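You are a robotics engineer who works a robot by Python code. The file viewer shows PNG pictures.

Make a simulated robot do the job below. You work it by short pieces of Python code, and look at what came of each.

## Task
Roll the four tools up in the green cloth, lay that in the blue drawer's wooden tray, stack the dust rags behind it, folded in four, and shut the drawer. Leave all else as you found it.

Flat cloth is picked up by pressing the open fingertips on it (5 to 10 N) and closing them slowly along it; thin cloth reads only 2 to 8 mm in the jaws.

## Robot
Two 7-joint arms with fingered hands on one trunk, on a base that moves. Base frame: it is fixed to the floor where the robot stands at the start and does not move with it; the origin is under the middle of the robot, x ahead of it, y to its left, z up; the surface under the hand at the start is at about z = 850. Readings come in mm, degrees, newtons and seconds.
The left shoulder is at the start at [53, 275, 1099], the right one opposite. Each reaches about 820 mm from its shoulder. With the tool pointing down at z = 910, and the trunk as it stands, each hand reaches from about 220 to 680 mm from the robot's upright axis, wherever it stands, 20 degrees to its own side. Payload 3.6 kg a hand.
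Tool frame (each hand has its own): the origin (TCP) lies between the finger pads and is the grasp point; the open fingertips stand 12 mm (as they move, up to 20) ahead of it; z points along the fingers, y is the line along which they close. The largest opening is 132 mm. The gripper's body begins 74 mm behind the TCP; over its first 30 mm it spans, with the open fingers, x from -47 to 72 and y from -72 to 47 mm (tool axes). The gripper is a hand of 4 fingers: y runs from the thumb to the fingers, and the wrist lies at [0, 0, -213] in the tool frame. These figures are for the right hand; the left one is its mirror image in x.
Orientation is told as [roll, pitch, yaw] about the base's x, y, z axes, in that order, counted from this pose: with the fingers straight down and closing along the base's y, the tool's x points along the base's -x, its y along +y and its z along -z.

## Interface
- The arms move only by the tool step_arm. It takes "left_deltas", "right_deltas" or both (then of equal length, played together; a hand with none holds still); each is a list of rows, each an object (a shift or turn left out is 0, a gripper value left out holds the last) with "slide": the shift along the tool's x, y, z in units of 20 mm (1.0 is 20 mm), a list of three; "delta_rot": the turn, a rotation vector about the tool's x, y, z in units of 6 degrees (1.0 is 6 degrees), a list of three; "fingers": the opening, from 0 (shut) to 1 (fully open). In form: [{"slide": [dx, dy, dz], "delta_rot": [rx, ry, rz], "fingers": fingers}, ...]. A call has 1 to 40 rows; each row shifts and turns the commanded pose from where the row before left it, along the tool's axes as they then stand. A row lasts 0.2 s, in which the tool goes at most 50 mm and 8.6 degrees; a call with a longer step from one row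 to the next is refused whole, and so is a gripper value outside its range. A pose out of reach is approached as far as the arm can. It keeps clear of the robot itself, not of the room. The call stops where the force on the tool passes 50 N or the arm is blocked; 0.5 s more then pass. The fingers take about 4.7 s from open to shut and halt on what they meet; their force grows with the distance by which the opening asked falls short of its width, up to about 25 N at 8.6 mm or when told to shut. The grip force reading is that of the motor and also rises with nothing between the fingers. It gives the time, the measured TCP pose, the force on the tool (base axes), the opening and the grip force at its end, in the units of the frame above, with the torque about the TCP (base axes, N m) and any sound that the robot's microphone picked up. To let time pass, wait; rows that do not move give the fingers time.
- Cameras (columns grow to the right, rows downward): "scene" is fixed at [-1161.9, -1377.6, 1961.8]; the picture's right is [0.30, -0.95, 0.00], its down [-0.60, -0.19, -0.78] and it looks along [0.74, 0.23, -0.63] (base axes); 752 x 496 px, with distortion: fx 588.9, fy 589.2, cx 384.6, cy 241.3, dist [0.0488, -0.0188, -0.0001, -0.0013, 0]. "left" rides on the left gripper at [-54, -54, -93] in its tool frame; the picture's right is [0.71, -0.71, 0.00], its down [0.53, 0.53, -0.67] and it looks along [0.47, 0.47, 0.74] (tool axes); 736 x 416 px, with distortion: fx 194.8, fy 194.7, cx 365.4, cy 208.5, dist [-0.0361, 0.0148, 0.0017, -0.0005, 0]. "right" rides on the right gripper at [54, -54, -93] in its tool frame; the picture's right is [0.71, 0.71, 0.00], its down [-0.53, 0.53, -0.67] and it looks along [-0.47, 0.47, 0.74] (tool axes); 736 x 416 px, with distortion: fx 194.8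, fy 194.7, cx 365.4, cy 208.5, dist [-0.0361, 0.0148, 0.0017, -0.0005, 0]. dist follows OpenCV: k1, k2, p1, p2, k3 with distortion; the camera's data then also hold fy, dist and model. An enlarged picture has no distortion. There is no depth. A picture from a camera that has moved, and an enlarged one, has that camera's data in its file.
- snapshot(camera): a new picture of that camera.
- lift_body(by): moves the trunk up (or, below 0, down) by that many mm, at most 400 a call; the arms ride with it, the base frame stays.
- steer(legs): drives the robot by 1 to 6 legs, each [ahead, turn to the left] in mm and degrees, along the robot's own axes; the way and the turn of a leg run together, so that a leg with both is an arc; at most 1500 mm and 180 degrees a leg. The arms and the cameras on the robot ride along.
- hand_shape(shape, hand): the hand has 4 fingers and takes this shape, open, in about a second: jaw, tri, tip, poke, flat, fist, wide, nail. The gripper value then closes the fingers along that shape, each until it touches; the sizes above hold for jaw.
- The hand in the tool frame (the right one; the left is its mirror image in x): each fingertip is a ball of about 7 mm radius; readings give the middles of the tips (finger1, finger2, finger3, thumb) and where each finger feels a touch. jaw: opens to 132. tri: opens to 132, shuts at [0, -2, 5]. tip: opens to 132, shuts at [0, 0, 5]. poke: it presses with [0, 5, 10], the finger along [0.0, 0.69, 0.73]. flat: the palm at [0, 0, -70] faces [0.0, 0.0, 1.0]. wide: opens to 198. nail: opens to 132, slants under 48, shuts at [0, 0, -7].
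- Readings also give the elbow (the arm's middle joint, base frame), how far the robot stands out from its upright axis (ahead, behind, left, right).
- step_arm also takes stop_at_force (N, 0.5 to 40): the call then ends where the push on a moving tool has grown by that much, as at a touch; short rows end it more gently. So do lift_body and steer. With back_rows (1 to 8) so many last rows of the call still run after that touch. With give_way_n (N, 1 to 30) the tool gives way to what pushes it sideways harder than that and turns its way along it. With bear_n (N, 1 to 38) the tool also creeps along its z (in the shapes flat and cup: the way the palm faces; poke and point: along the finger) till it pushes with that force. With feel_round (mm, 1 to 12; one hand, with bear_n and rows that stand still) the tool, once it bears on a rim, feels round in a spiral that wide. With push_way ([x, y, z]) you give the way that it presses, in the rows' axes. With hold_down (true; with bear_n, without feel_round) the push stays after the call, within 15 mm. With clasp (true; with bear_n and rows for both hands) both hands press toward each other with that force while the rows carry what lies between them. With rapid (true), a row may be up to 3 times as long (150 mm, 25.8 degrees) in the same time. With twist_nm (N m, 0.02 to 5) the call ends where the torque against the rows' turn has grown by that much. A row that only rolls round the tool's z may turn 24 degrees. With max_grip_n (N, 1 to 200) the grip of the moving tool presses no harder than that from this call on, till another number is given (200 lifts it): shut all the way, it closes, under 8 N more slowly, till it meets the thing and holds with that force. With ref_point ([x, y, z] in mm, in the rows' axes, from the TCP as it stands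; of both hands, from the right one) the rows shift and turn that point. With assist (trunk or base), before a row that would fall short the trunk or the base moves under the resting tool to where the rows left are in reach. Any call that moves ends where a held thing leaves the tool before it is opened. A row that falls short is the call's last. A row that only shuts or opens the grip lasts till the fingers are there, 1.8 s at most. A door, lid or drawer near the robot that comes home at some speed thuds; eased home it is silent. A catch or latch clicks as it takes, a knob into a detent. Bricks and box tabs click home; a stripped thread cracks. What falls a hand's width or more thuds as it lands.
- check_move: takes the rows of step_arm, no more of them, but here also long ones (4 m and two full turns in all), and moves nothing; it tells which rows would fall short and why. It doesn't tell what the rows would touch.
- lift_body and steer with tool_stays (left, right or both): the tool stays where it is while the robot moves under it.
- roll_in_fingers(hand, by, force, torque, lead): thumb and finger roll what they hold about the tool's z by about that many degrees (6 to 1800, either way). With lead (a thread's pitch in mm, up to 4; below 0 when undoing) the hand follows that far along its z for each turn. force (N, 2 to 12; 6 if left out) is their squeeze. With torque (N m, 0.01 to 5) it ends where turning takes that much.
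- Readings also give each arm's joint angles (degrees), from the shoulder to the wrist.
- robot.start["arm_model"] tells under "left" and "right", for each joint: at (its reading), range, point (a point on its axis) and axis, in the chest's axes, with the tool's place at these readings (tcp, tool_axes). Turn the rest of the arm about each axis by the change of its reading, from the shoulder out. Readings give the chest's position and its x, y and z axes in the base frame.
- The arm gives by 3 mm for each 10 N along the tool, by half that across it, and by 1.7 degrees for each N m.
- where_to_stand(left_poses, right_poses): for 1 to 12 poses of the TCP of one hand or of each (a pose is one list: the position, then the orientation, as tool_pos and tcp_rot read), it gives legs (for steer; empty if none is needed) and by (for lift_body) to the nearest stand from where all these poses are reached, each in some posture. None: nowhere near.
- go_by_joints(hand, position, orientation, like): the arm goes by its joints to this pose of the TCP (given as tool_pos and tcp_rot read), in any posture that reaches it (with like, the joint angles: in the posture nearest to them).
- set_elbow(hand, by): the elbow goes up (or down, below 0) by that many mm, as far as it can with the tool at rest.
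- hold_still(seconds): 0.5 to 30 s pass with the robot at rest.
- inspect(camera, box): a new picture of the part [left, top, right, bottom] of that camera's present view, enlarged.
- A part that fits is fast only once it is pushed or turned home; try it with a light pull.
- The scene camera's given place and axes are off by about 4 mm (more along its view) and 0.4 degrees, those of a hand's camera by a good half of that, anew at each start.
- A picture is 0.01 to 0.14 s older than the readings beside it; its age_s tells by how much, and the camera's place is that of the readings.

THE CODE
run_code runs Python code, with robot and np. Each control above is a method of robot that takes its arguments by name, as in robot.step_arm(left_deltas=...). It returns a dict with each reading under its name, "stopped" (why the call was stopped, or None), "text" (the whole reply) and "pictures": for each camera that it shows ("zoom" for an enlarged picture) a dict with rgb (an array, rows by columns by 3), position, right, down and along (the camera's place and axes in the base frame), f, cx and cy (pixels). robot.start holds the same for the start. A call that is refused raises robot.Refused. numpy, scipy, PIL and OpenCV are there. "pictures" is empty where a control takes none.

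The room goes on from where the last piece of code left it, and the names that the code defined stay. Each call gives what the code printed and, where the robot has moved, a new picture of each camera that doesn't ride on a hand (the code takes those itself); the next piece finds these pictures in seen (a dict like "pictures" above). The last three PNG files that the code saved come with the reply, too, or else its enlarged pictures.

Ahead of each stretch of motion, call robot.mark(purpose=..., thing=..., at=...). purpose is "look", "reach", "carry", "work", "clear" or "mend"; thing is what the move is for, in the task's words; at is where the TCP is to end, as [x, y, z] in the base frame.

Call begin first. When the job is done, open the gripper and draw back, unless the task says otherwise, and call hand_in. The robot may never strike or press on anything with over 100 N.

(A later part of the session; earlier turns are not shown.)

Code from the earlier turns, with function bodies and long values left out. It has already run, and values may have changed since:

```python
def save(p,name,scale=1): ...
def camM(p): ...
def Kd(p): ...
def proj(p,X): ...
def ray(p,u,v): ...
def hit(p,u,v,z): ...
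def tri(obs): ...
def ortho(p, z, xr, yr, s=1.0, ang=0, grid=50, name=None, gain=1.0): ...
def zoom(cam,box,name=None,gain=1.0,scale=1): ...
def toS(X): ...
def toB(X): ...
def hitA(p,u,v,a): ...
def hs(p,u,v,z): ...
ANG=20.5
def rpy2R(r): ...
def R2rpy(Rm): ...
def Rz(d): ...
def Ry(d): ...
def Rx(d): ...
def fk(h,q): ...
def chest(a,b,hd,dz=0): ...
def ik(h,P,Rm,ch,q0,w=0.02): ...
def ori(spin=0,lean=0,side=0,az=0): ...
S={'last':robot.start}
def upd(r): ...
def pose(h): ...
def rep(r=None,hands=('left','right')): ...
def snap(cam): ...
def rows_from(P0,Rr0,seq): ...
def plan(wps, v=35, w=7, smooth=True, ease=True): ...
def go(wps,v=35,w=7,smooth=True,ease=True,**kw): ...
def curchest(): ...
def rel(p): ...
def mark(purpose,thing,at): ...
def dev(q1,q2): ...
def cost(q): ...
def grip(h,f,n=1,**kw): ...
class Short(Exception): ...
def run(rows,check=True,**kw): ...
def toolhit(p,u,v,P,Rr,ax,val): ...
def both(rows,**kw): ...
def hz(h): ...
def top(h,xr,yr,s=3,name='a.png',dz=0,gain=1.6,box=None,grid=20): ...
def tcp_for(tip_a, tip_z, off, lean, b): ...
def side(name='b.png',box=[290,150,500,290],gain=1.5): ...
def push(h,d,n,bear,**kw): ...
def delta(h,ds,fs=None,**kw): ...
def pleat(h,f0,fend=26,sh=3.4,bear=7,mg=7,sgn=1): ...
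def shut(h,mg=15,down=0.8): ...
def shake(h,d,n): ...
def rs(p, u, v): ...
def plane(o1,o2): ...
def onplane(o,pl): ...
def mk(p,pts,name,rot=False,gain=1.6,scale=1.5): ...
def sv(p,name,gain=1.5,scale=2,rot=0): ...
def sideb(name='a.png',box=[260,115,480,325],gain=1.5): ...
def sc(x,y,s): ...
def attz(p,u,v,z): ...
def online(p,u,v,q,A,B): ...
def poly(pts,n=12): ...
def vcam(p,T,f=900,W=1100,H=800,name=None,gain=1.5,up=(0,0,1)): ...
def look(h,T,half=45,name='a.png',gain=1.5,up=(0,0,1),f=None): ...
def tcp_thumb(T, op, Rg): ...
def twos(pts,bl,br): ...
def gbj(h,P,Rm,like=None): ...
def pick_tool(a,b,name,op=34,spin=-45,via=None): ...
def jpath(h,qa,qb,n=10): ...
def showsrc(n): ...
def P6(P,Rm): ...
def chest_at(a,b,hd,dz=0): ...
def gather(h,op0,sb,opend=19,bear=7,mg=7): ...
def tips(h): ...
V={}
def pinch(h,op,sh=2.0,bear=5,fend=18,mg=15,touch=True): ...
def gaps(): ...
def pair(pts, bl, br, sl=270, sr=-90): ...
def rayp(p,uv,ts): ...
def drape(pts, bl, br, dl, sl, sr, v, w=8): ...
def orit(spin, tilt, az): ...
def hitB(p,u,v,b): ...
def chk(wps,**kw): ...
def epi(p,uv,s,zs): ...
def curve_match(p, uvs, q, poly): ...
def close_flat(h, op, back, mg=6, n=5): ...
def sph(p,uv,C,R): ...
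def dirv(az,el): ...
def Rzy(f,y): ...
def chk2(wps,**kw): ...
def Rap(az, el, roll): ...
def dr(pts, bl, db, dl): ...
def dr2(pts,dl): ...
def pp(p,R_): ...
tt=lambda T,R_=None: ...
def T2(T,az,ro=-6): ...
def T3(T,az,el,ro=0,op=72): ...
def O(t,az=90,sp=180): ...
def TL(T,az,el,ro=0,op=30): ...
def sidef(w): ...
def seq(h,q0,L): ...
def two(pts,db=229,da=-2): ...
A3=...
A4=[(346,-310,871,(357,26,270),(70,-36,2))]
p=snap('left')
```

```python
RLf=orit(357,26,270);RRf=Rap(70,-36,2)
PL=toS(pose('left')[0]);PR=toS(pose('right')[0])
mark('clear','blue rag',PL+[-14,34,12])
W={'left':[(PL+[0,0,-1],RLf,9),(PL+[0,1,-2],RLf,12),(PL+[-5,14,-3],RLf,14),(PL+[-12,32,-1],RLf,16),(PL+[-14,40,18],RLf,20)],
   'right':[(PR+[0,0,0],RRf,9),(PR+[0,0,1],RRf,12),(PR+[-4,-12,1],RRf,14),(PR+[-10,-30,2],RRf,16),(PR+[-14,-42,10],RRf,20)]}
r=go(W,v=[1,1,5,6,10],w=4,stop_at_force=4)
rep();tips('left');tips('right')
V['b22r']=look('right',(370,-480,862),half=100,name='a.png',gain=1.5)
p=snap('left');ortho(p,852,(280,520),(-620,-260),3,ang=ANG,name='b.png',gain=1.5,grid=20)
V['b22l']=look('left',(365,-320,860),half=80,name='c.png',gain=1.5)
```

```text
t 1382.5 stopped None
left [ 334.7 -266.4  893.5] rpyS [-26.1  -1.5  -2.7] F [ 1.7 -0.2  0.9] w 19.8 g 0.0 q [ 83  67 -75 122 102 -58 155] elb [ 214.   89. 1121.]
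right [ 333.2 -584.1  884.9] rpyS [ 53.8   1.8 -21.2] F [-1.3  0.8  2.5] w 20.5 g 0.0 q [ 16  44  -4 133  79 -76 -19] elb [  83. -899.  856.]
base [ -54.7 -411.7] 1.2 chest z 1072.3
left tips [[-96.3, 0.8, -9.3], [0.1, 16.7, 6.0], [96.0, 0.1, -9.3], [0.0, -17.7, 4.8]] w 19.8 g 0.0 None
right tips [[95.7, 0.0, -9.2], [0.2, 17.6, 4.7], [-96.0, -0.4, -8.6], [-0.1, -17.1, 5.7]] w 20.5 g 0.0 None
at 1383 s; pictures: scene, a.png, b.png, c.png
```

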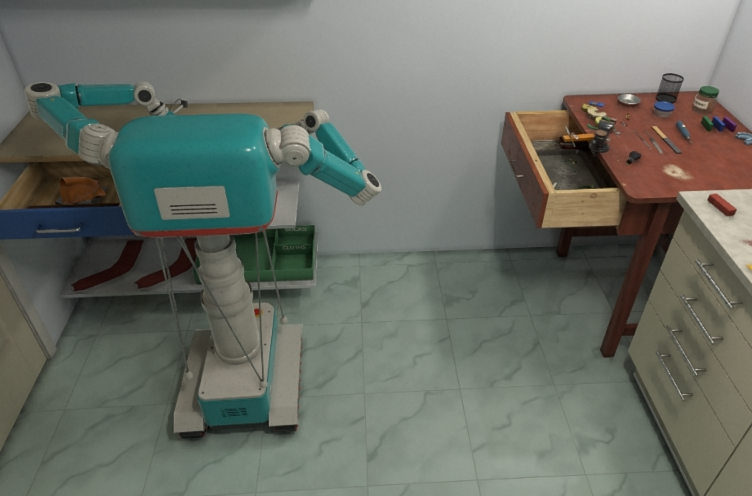

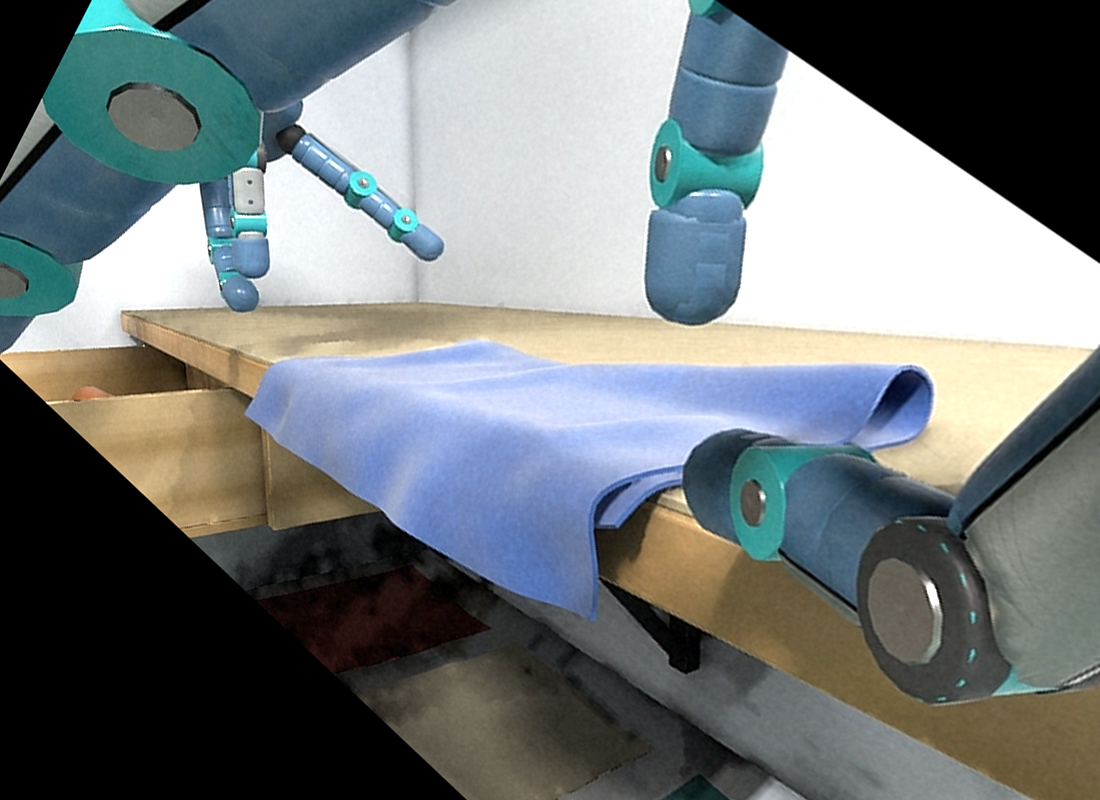

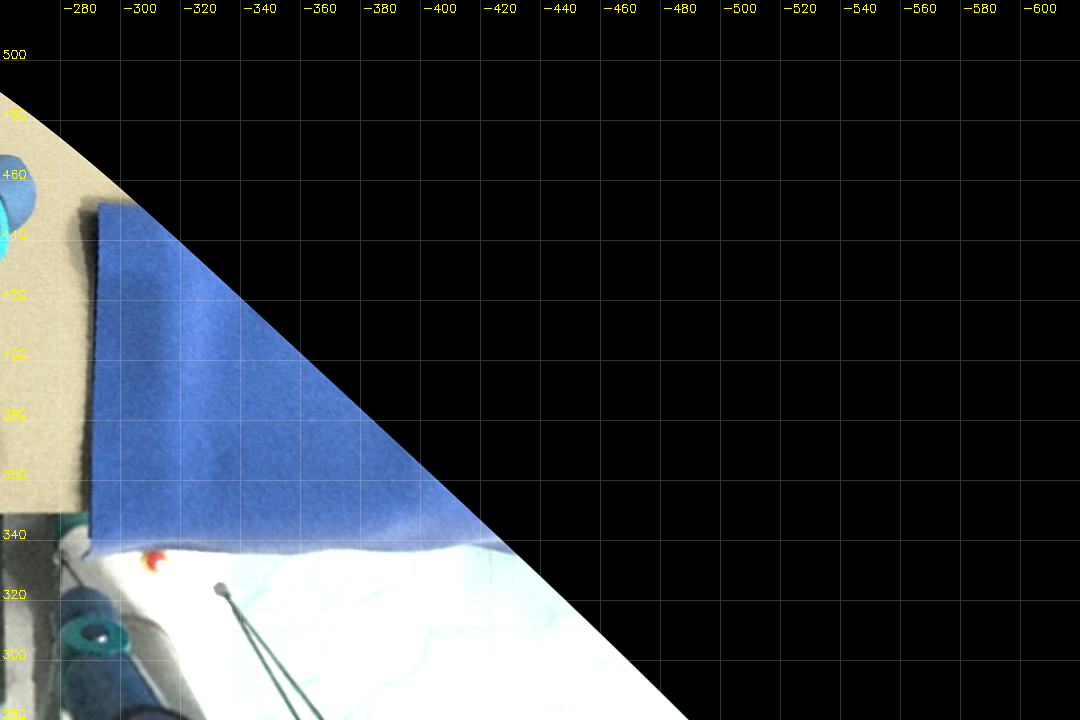

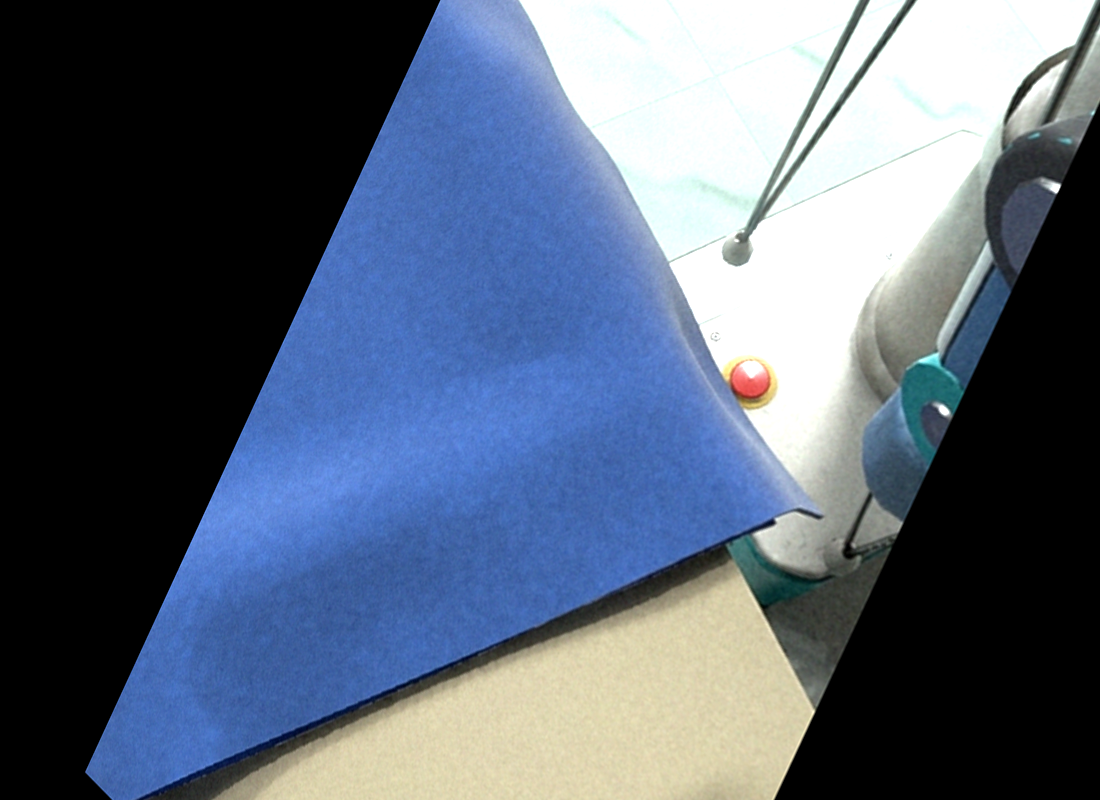

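```python
p=V['b22r']
print('top corner',hitB(p,592,620,-550),'low corner',hitB(p,615,528,-548),'left corner',hitB(p,246,413,-292),'mid',hitB(p,385,515,-450),hitA(p,385,515,332),'fold',hitB(p,932,400,-552),hitB(p,912,365,-552),'shelf edge',hitB(p,640,505,-548))
def TR(T,az,el=-36,ro=0,op=72): R_=Rap(az,el,ro);return (tcp_thumb(T,op,R_),R_,op)
for az0 in (30,36,44):
    wp=[((300,-520,880),Rap(62,-38,-4),50),TR((298,-450,822),az0+8,-38,-10),TR((312,-432,817),az0,-36,-10),TR((340,-418,817),az0,-36,-10),TR((341,-418,850),az0-4,-36,-6),TR((346,-418,880),22,-36,0),TR((352,-418,864),20,-36,0),TR((384,-418,864),16,-36,0),TR((392,-418,892),14,-36,0)]
    print(az0,chk2({'right':wp},v=20,w=7))
def sideR(w):
    P_,R_,_=w;return [(np.array(P_)+toS(R_@np.array([x,0,-9]))).round() for x in (96,-96)],'cam',(np.array(P_)+toS(R_@np.array([54,-54,-93]))).round()
for w in wp: print(np.round(w[0]),sideR(w))
```

```text
top corner [ 332.6 -550.   831.3] low corner [ 339.7 -548.   848.2] left corner [ 327.4 -292.   834.1] mid [ 330.4 -450.   826.5] [ 332.  -446.   825.2] fold [ 443.9 -552.   865. ] [ 433.3 -552.   875.1] shelf edge [ 346.2 -548.   851.9]
30 (20, 'right hand would fall short: row 5, 6, 7, 8, 9, 10 (row 5: joint 4 at its end (1 is at the shoulder); short by 14.0 mm and 3.0 degrees; another posture of the arm reaches the last pose; with assist the robot looks for a place from which the rows are in reach)')
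36 (20, 'right hand would fall short: row 5, 6, 7, 8, 9 (row 5: joint 4 at its end (1 is at the shoulder); short by 15.0 mm and 2.0 degrees; another posture of the arm reaches the last pose; with assist the robot looks for a place from which the rows are in reach)')
44 (21, "right hand would fall short: row 5 (row 5: the arm would meet the robot's body; short by 7.0 mm and 1.0 degrees; another posture of the arm reaches the last pose; with assist the robot looks for a place from which the rows are in reach)")
[ 300 -520  880] ([array([ 210., -485.,  880.]), array([ 383., -568.,  891.])], 'cam', array([ 205., -593.,  892.]))
[ 306. -427.  858.] ([array([ 221., -383.,  850.]), array([ 383., -483.,  877.])], 'cam', array([ 203., -488.,  866.]))
[ 322. -412.  854.] ([array([ 244., -355.,  845.]), array([ 390., -478.,  872.])], 'cam', array([ 211., -458.,  858.]))
[ 350. -398.  854.] ([array([ 272., -341.,  845.]), array([ 418., -464.,  872.])], 'cam', array([ 239., -444.,  858.]))
[ 355. -400.  887.] ([array([ 283., -336.,  884.]), array([ 415., -475.,  900.])], 'cam', array([ 240., -434.,  894.]))
[ 366. -410.  917.] ([array([ 324., -323.,  922.]), array([ 396., -501.,  922.])], 'cam', array([ 247., -400.,  928.]))
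[ 373. -410.  901.] ([array([ 333., -323.,  906.]), array([ 399., -503.,  906.])], 'cam', array([ 254., -396.,  912.]))
[ 405. -412.  901.] ([array([ 372., -322.,  906.]), array([ 425., -506.,  906.])], 'cam', array([ 287., -390.,  912.]))
[ 413. -413.  929.] ([array([ 383., -321.,  934.]), array([ 430., -508.,  934.])], 'cam', array([ 297., -386.,  940.]))
at 1383 s; pictures: scene
```

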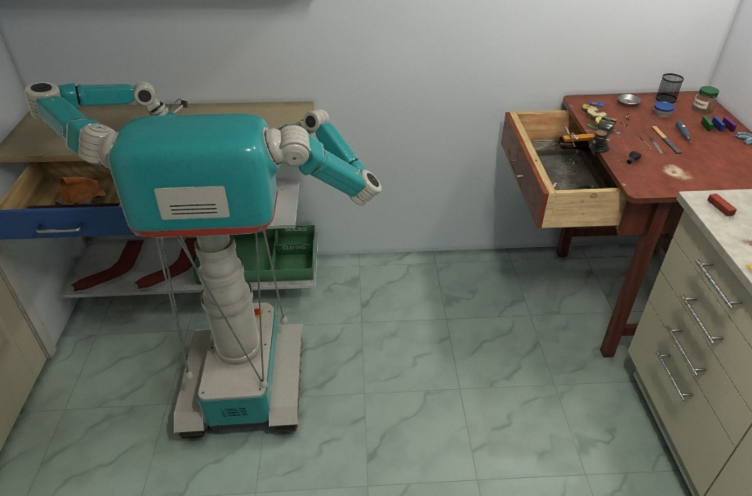

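```python
tail=[TR((344,-418,880),26,-36,0),TR((352,-418,865),22,-36,0),TR((382,-418,865),16,-36,0),TR((390,-418,892),14,-36,0)]
for az0,el in [(44,-36),(50,-36),(56,-36),(44,-42),(50,-42)]:
    wp=[((315,-520,880),Rap(68,-38,-4),50),TR((310,-458,824),az0+14,el-2,-10),TR((318,-436,815),az0+4,el,-10),TR((337,-418,815),az0,el,-10),TR((338,-418,850),az0-10,-36,-6)]
    print(az0,el,chk2({'right':wp+tail},v=20,w=7))
```

```text
44 -36 (19, 'every row is in reach')
50 -36 (20, 'every row is in reach')
56 -36 (21, 'every row is in reach')
44 -42 (20, 'every row is in reach')
50 -42 (21, 'every row is in reach')
at 1383 s; pictures: scene
```

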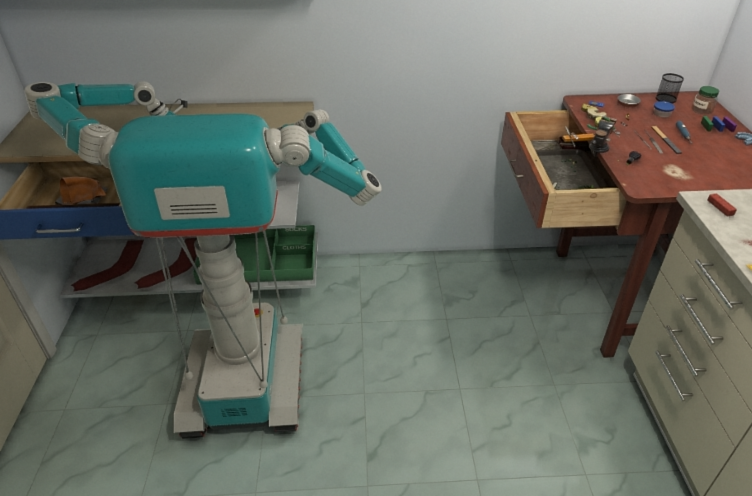

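```python
wr=[((315,-520,882),Rap(68,-38,-5),50),TR((310,-458,824),58,-38,-13),TR((317,-436,814),48,-36,-14),TR((337,-418,814),44,-36,-14)]
wl=[((345,-255,925),orit(357,22,270),30),((375,-240,960),orit(357,12,270),46),((392,-235,970),orit(357,6,270),50),((394,-235,970),orit(357,5,270),50)]
print(chk2({'left':wl,'right':wr},v=[22,20,12,8],w=6))
mark('reach','blue rag',wr[-1][0])
r=go({'left':wl,'right':wr},v=[22,20,12,8],w=6,stop_at_force=5)
rep();tips('right')
V['b23r']=look('right',(338,-418,838),half=70,name='a.png',gain=1.8)
p=snap('left');ortho(p,852,(280,520),(-620,-260),3,ang=ANG,name='b.png',gain=1.5,grid=20)
```

```text
(15, 'every row is in reach')
t 1391.2 stopped None
left [ 393.7 -235.   969.8] rpyS [-4.9 -0.2 -2.9] F [ 1.8 -0.3  0.6] w 49.0 g 0.0 q [100  58 -78 104 108 -85 152] elb [ 246.   32. 1180.]
right [ 344.6 -395.8  850.6] rpyS [ 53.2 -11.5 -37.4] F [-1.3  0.4  3. ] w 71.3 g 0.0 q [ 28  14 -43 131  13 -83   8] elb [ 142. -732.  801.]
base [ -54.7 -411.7] 1.2 chest z 1072.5
right tips [[95.7, 0.0, -9.2], [-0.4, 42.3, 5.4], [-96.0, -0.4, -8.6], [0.1, -41.7, 3.9]] w 71.3 g 0.0 None
at 1391 s; pictures: scene, a.png, b.png
```

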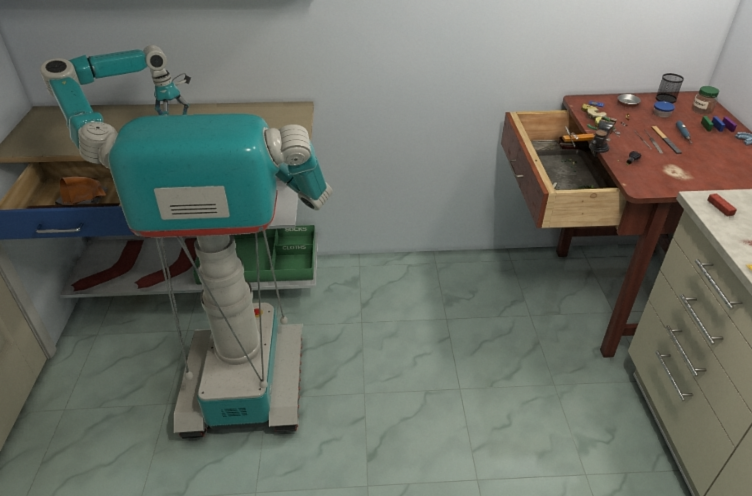

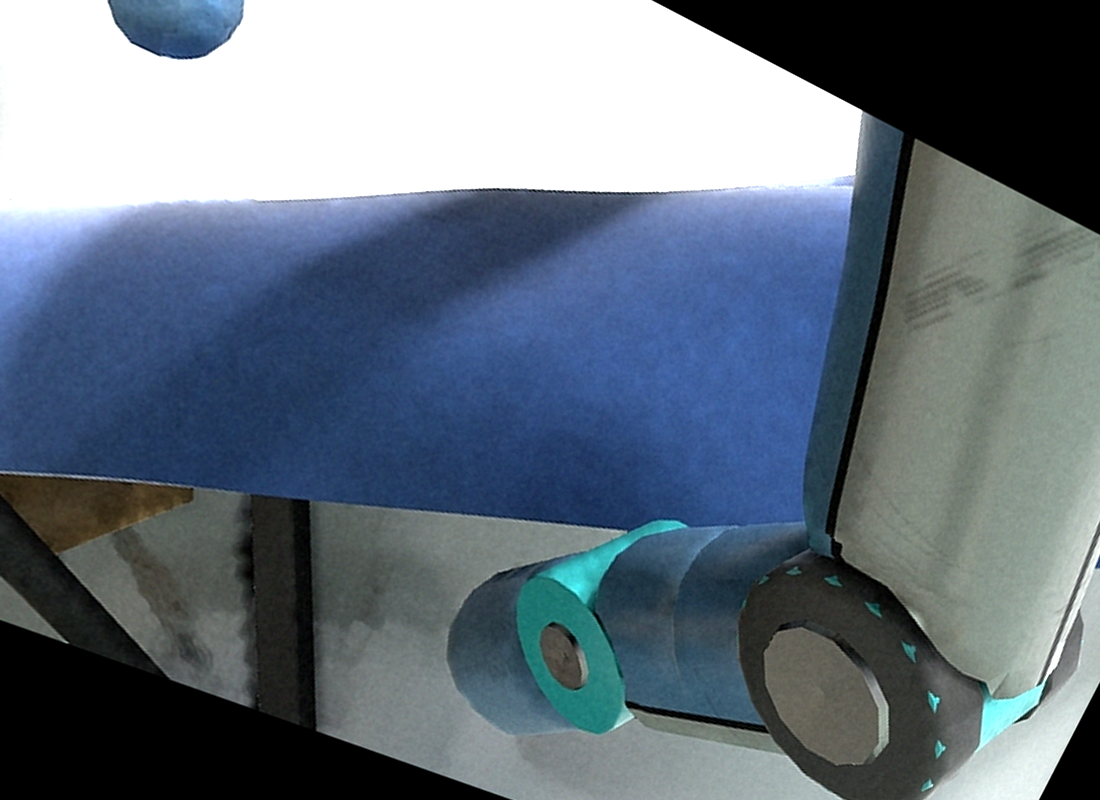

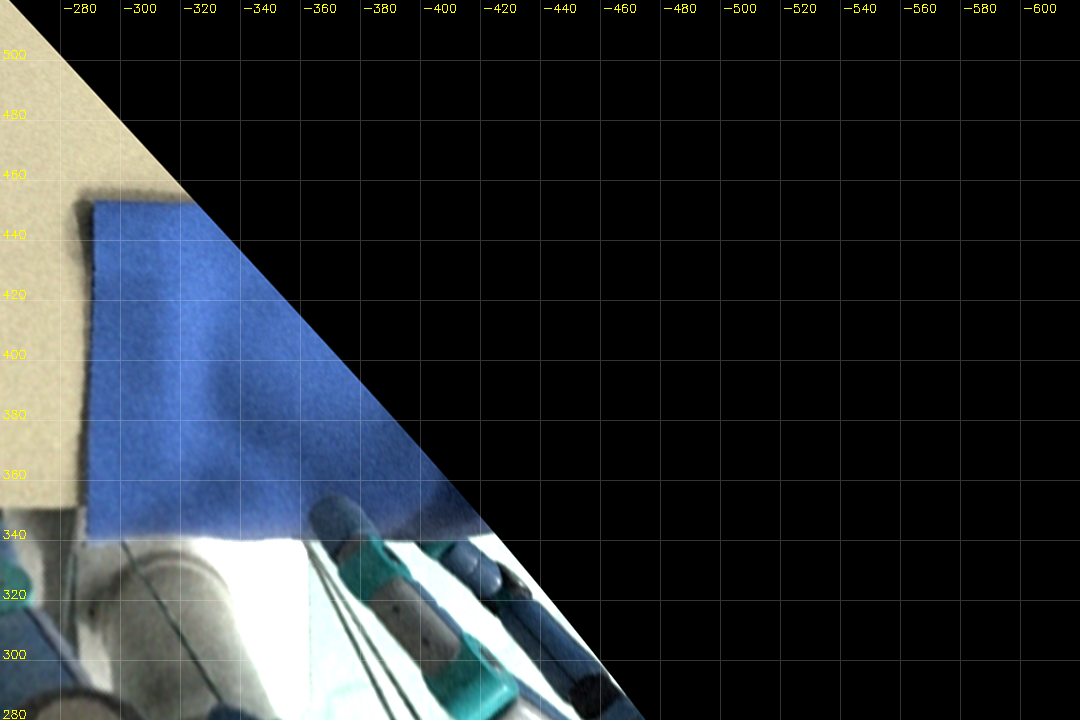

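```python
wr=[TR((336,-419,830),42,-33,-11),TR((336,-419,848),36,-32,-7),TR((339,-418,864),30,-33,-3),TR((344,-418,880),26,-34,0)]
mark('work','blue rag',wr[-1][0])
r=go({'right':wr},v=8,w=4,stop_at_force=4)
rep(hands=('right',));tips('right')
V['b24r']=look('right',(350,-418,868),half=80,name='a.png',gain=1.8)
V['b24l']=look('left',(370,-400,868),half=70,name='b.png',gain=1.6)
```

```text
t 1394.6 stopped None
right [ 362.9 -409.6  918. ] rpyS [ 55.9   0.4 -64.3] F [-1.1  0.3  2.9] w 71.3 g 0.0 q [  31   -1  -39  133   -7 -102   24] elb [ 147. -648.  805.]
base [ -54.7 -411.7] 1.2 chest z 1072.5
right tips [[95.7, 0.0, -9.2], [-0.4, 42.3, 5.4], [-96.0, -0.4, -8.6], [0.1, -41.7, 3.9]] w 71.3 g 0.0 None
at 1395 s; pictures: scene, a.png, b.png
```

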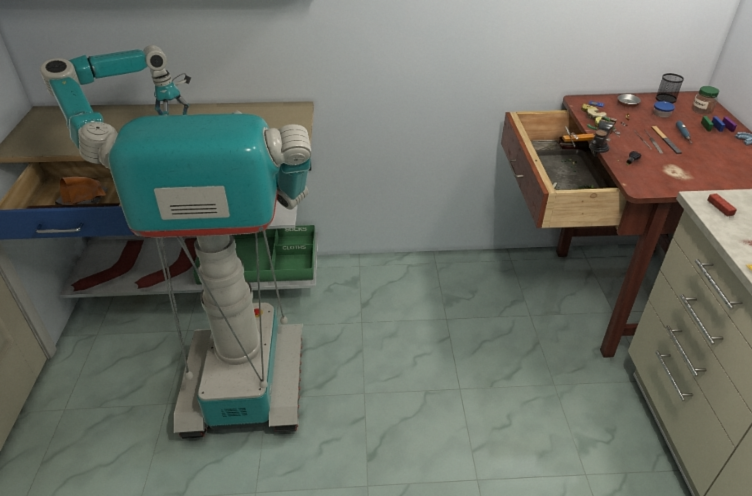

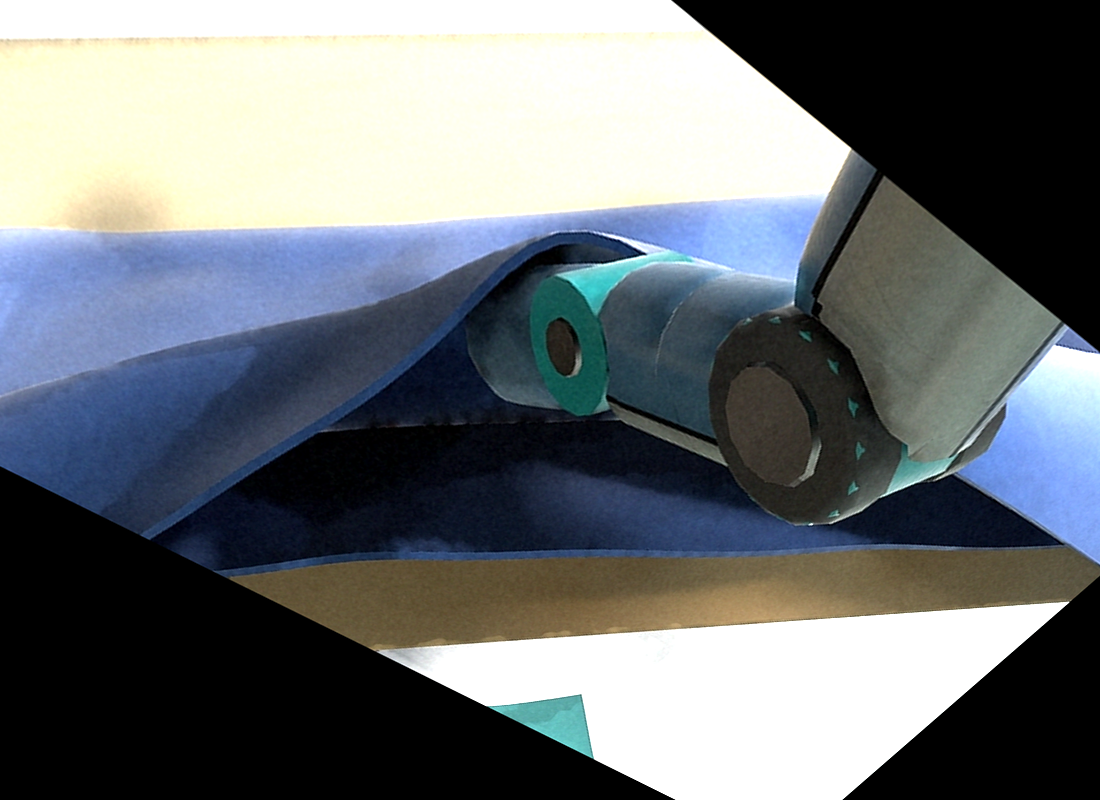

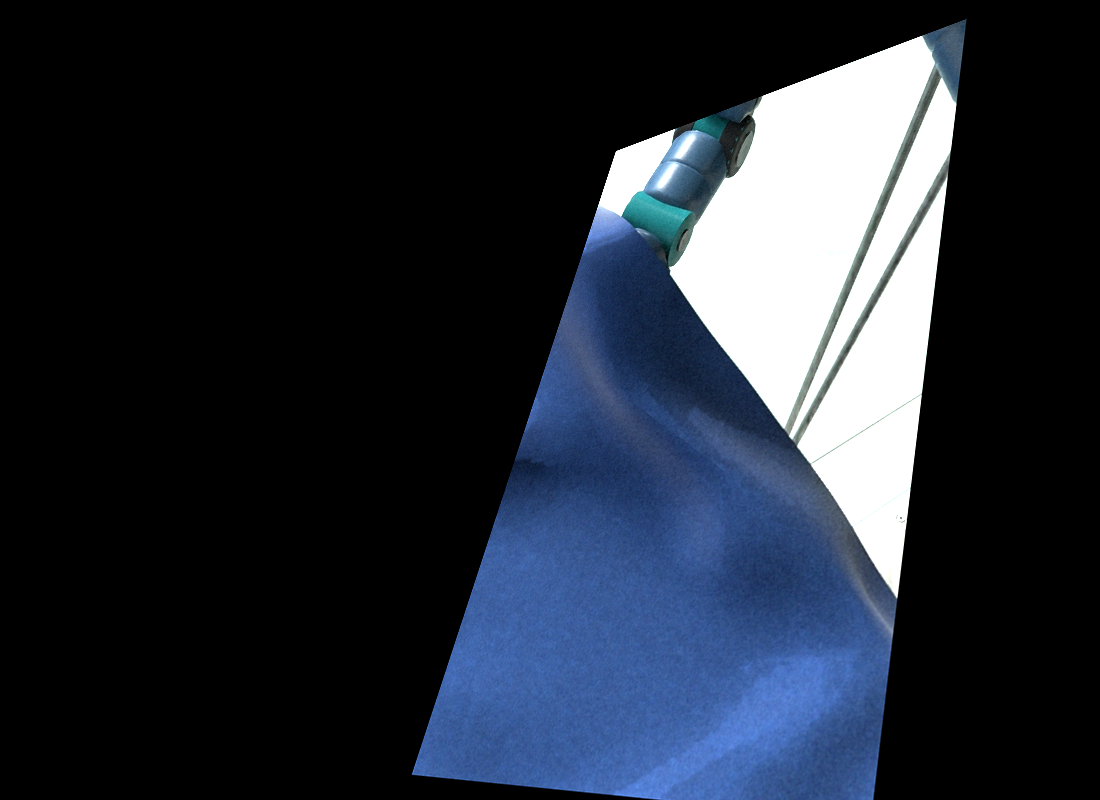

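```python
p=V['b24r'];print('lip',[hs(p,u,v,850).round(1) for u,v in [(400,555),(600,553)]],'face bottom',hs(p,600,632,829).round(1),hitA(p,600,632,347).round(1),hitA(p,600,553,338).round(1))
wr=[TR((329,-420,864),32,-36,-4),TR((327,-421,846),37,-39,-8),TR((329,-420,837),38,-40,-9)]
mark('mend','blue rag',TR((356,-418,880),28,-30,0)[0])
print(chk2({'right':wr},v=8,w=4))
r=go({'right':wr},v=8,w=4,stop_at_force=4)
r=go({'right':[TR((345,-418,837),38,-40,-9)]},v=2.5,stop_at_force=1.5)
P,Rr=pose('right');T=np.array(r['right_fingertips']);print('thumb',toS(P+Rr@T[3]).round(1),r.get('right_touch'))
rep(hands=('right',))
V['b25r']=look('right',(340,-418,850),half=70,name='a.png',gain=2.2)
```

```text
lip [array([ 344. , -398.4,  850. ]), array([ 341.9, -423.6,  850. ])] face bottom [ 350.6 -425.3  829. ] [ 347.  -424.7  832.2] [ 338.  -422.9  853. ]
(8, 'every row is in reach')
thumb [ 343.8 -417.4  837. ] [None, None, None, [-3.7, -40.1, 9.6]]
t 1399.5 stopped None
right [ 358.9 -398.4  872.3] rpyS [ 49.7  -6.9 -46.1] F [-2.6  0.5  3.1] w 71.6 g 0.1 q [ 31   6 -38 129   9 -95  12] elb [ 152. -687.  804.]
base [ -54.7 -411.7] 1.2 chest z 1072.5
right_touch [None, None, None, [-3.7, -40.1, 9.6]]
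at 1400 s; pictures: scene, a.png
```

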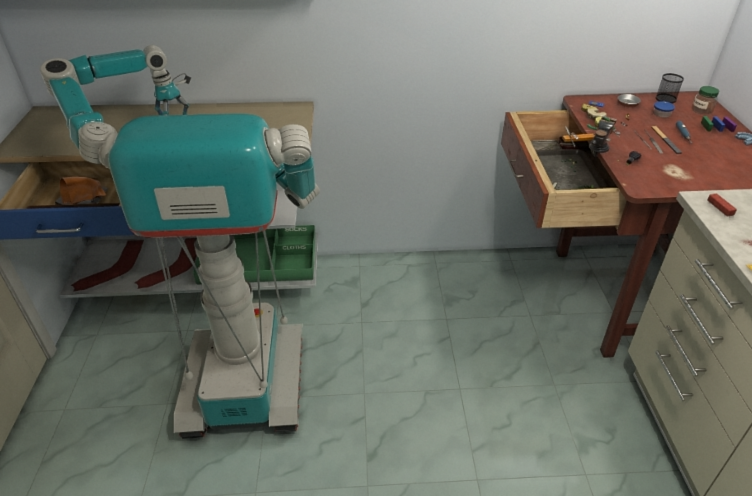

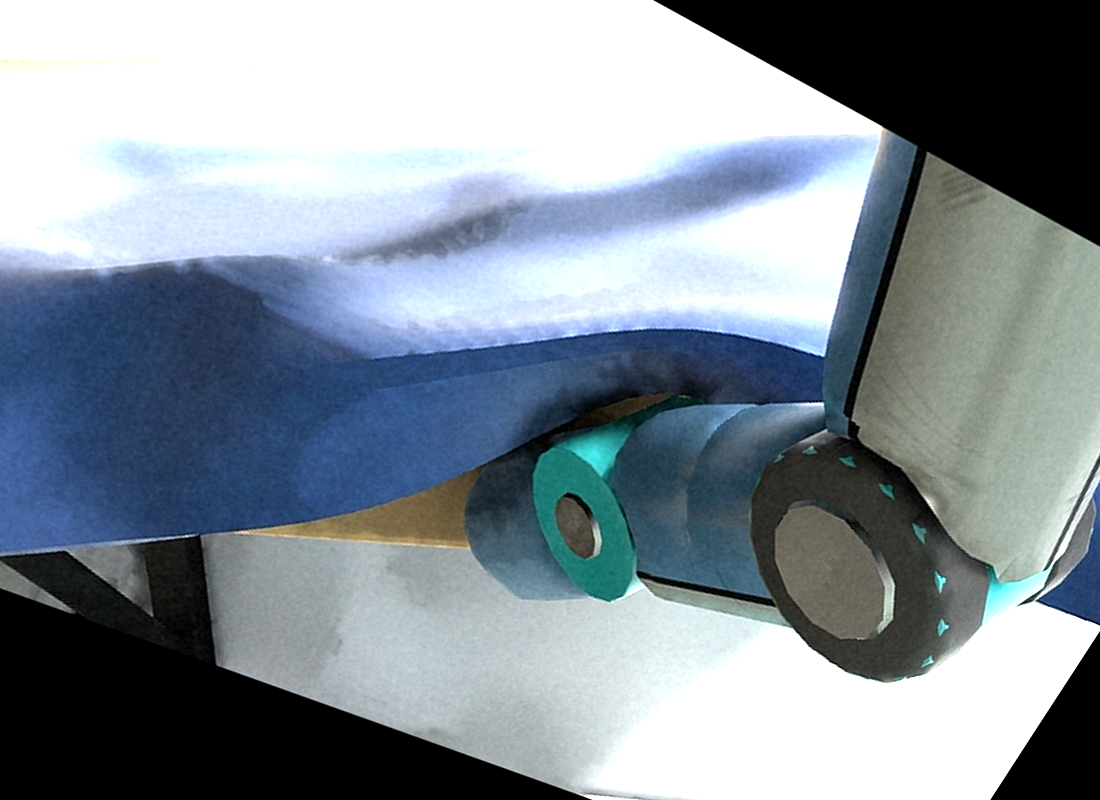

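```python
wr=[TR((342.5,-418,842),38,-40,-9),TR((342.5,-418,854),38,-39,-8),TR((346,-418,861),36,-37,-7),TR((352,-418,868),33,-35,-5),TR((359,-418,880),28,-33,-2)]
r=go({'right':wr},v=5,w=3,stop_at_force=4)
rep(hands=('right',));tips('right')
V['b26r']=look('right',(360,-418,868),half=80,name='a.png',gain=2.0)
V['b26l']=look('left',(370,-380,868),half=70,name='b.png',gain=1.6)
```

```text
t 1401.5 stopped stopped in row 8 (right hand): the force on the tool changed by as much as was asked; the commanded pose now lies on the row's line, as far along as the tool got
right [ 359.5 -400.2  896.4] rpyS [ 52.3  -5.3 -49.5] F [-3.7 -0.1  2.7] w 72.4 g 0.2 q [ 32   4 -37 131   7 -98  14] elb [ 156. -675.  807.]
base [ -54.7 -411.7] 1.2 chest z 1072.5
right_touch [None, None, None, [-4.2, -47.3, 12.2]]
right tips [[95.7, 0.0, -9.2], [-0.4, 42.3, 5.4], [-96.0, -0.4, -8.6], [1.0, -42.6, 4.6]] w 72.4 g 0.2 [None, None, None, [-4.2, -47.3, 12.2]]
at 1402 s; pictures: scene, a.png, b.png
```

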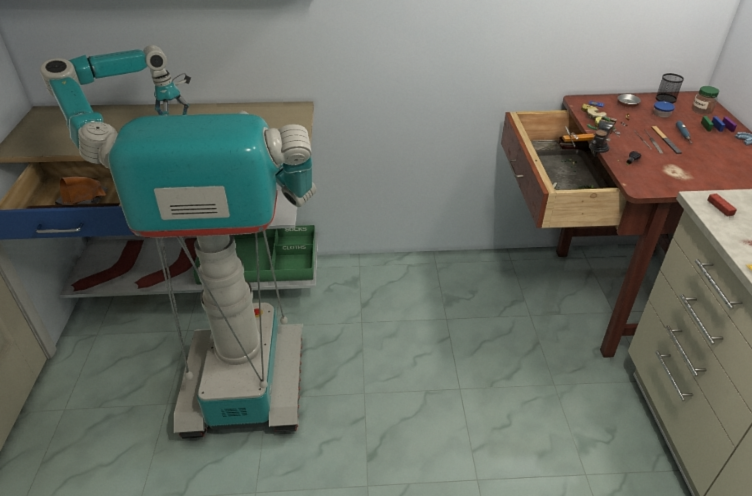

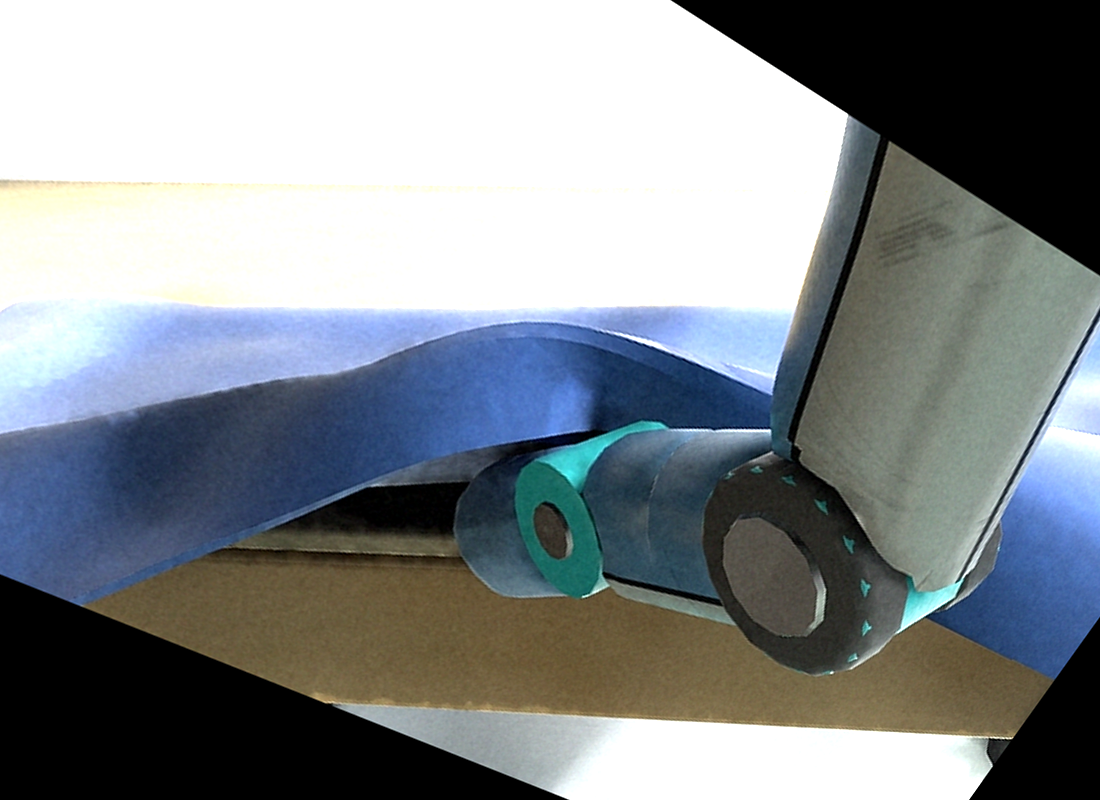

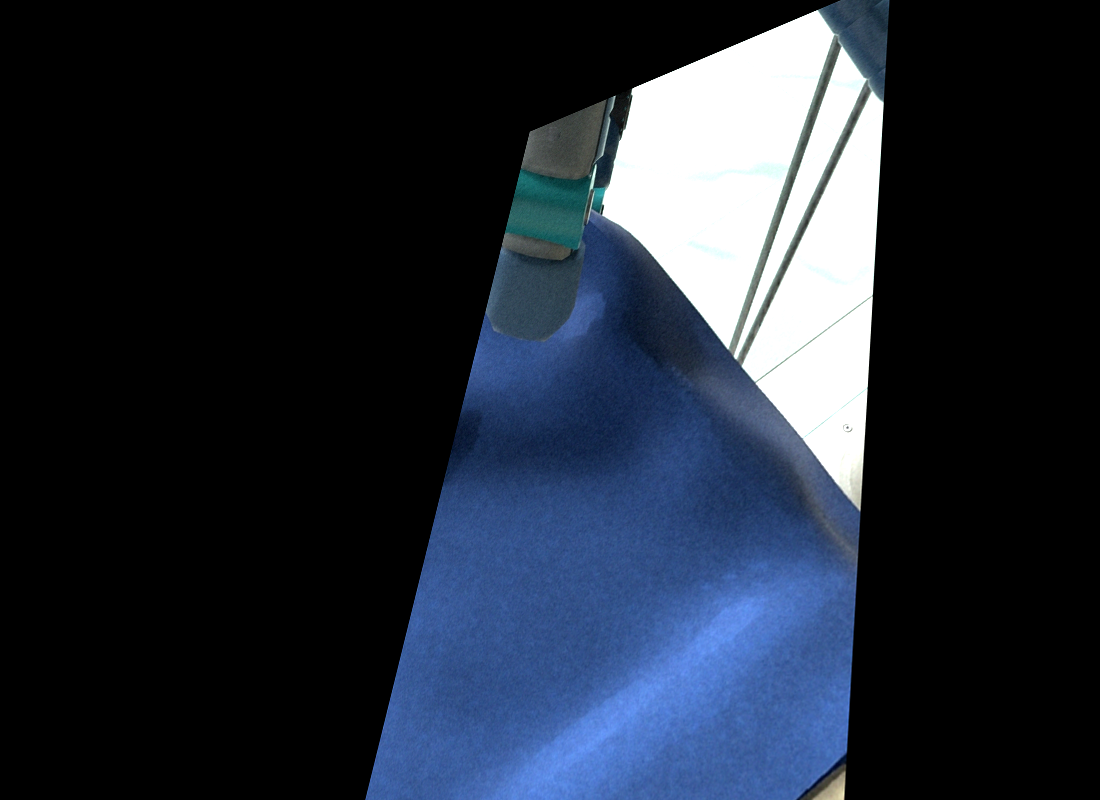

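```python
P,Rr=pose('right');T=np.array(S['last']['right_fingertips']);print('thumb',toS(P+Rr@T[3]).round(1))
mark('work','blue rag',TR((358,-418,886),26,-33,0)[0])
wr=[TR((344,-418,865),35,-37,-6),TR((350,-418,873),32,-35,-4),TR((358,-418,886),27,-33,-1)]
r=go({'right':wr},v=6,w=3,stop_at_force=6)
rep(hands=('right',));tips('right')
V['b27r']=look('right',(365,-418,870),half=80,name='a.png',gain=2.0)
V['b27l']=look('left',(370,-380,868),half=70,name='b.png',gain=1.6)
```

```text
thumb [ 344.  -416.6  859.9]
t 1403.4 stopped None
right [ 376.7 -408.4  924.5] rpyS [ 56.9  -1.  -62.6] F [-1.   0.2  3.3] w 71.3 g 0.0 q [  33    0  -37  131   -5 -100   23] elb [ 158. -651.  810.]
base [ -54.7 -411.7] 1.2 chest z 1072.5
right tips [[95.7, 0.0, -9.2], [-0.4, 42.3, 5.4], [-96.0, -0.4, -8.6], [1.0, -42.6, 4.6]] w 71.3 g 0.0 None
at 1404 s; pictures: scene, a.png, b.png
```

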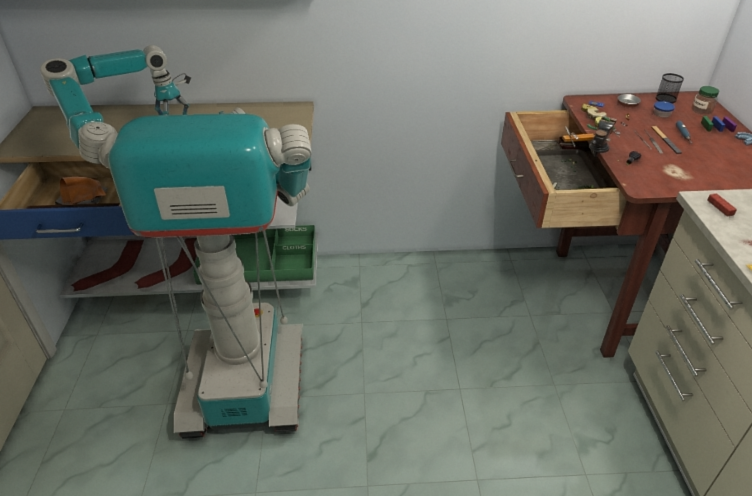

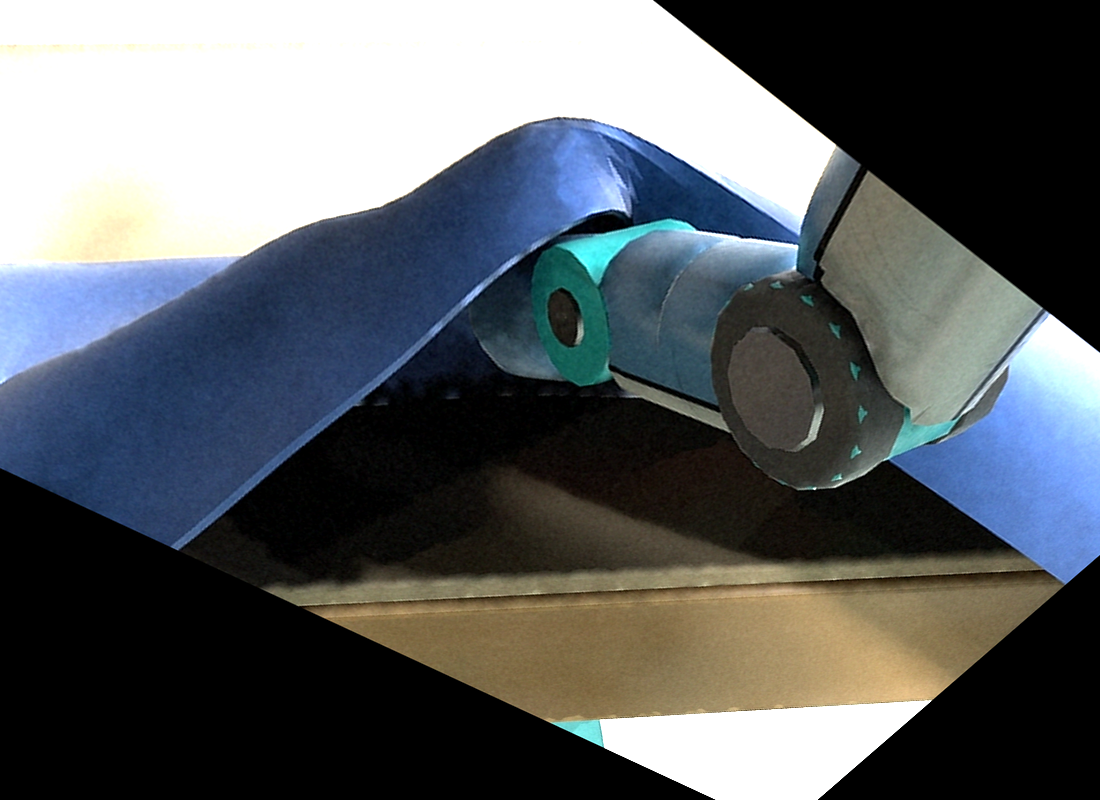

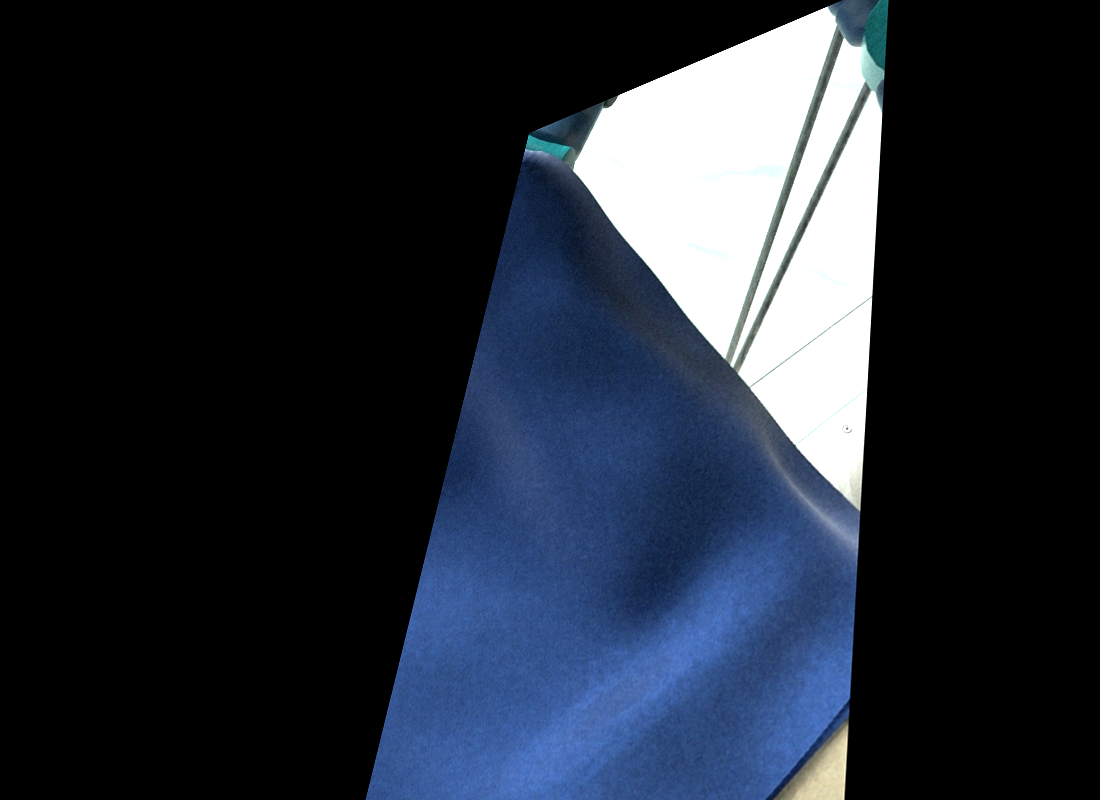

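```python
wr=[TR((372,-418,876),22,-35,0),TR((386,-418,878),18,-36,0),TR((396,-418,898),15,-36,0)]
print(chk2({'right':wr},v=8,w=4))
mark('work','blue rag',wr[-1][0])
r=go({'right':wr},v=8,w=4,stop_at_force=6)
rep(hands=('right',));tips('right')
V['b28r']=look('right',(395,-418,878),half=85,name='a.png',gain=2.0)
V['b28l']=look('left',(400,-370,868),half=70,name='b.png',gain=1.6)
```

```text
(9, 'every row is in reach')
t 1406.2 stopped None
right [ 417.  -411.4  935. ] rpyS [ 54.   -0.  -74.9] F [-0.7  0.1  3. ] w 71.6 g 0.2 q [  40   -6  -33  121  -12 -105   28] elb [ 180. -618.  832.]
base [ -54.7 -411.7] 1.2 chest z 1072.5
right tips [[95.7, 0.0, -9.2], [-0.4, 42.3, 5.4], [-96.0, -0.4, -8.6], [1.0, -42.6, 4.6]] w 71.6 g 0.2 None
at 1406 s; pictures: scene, a.png, b.png
```

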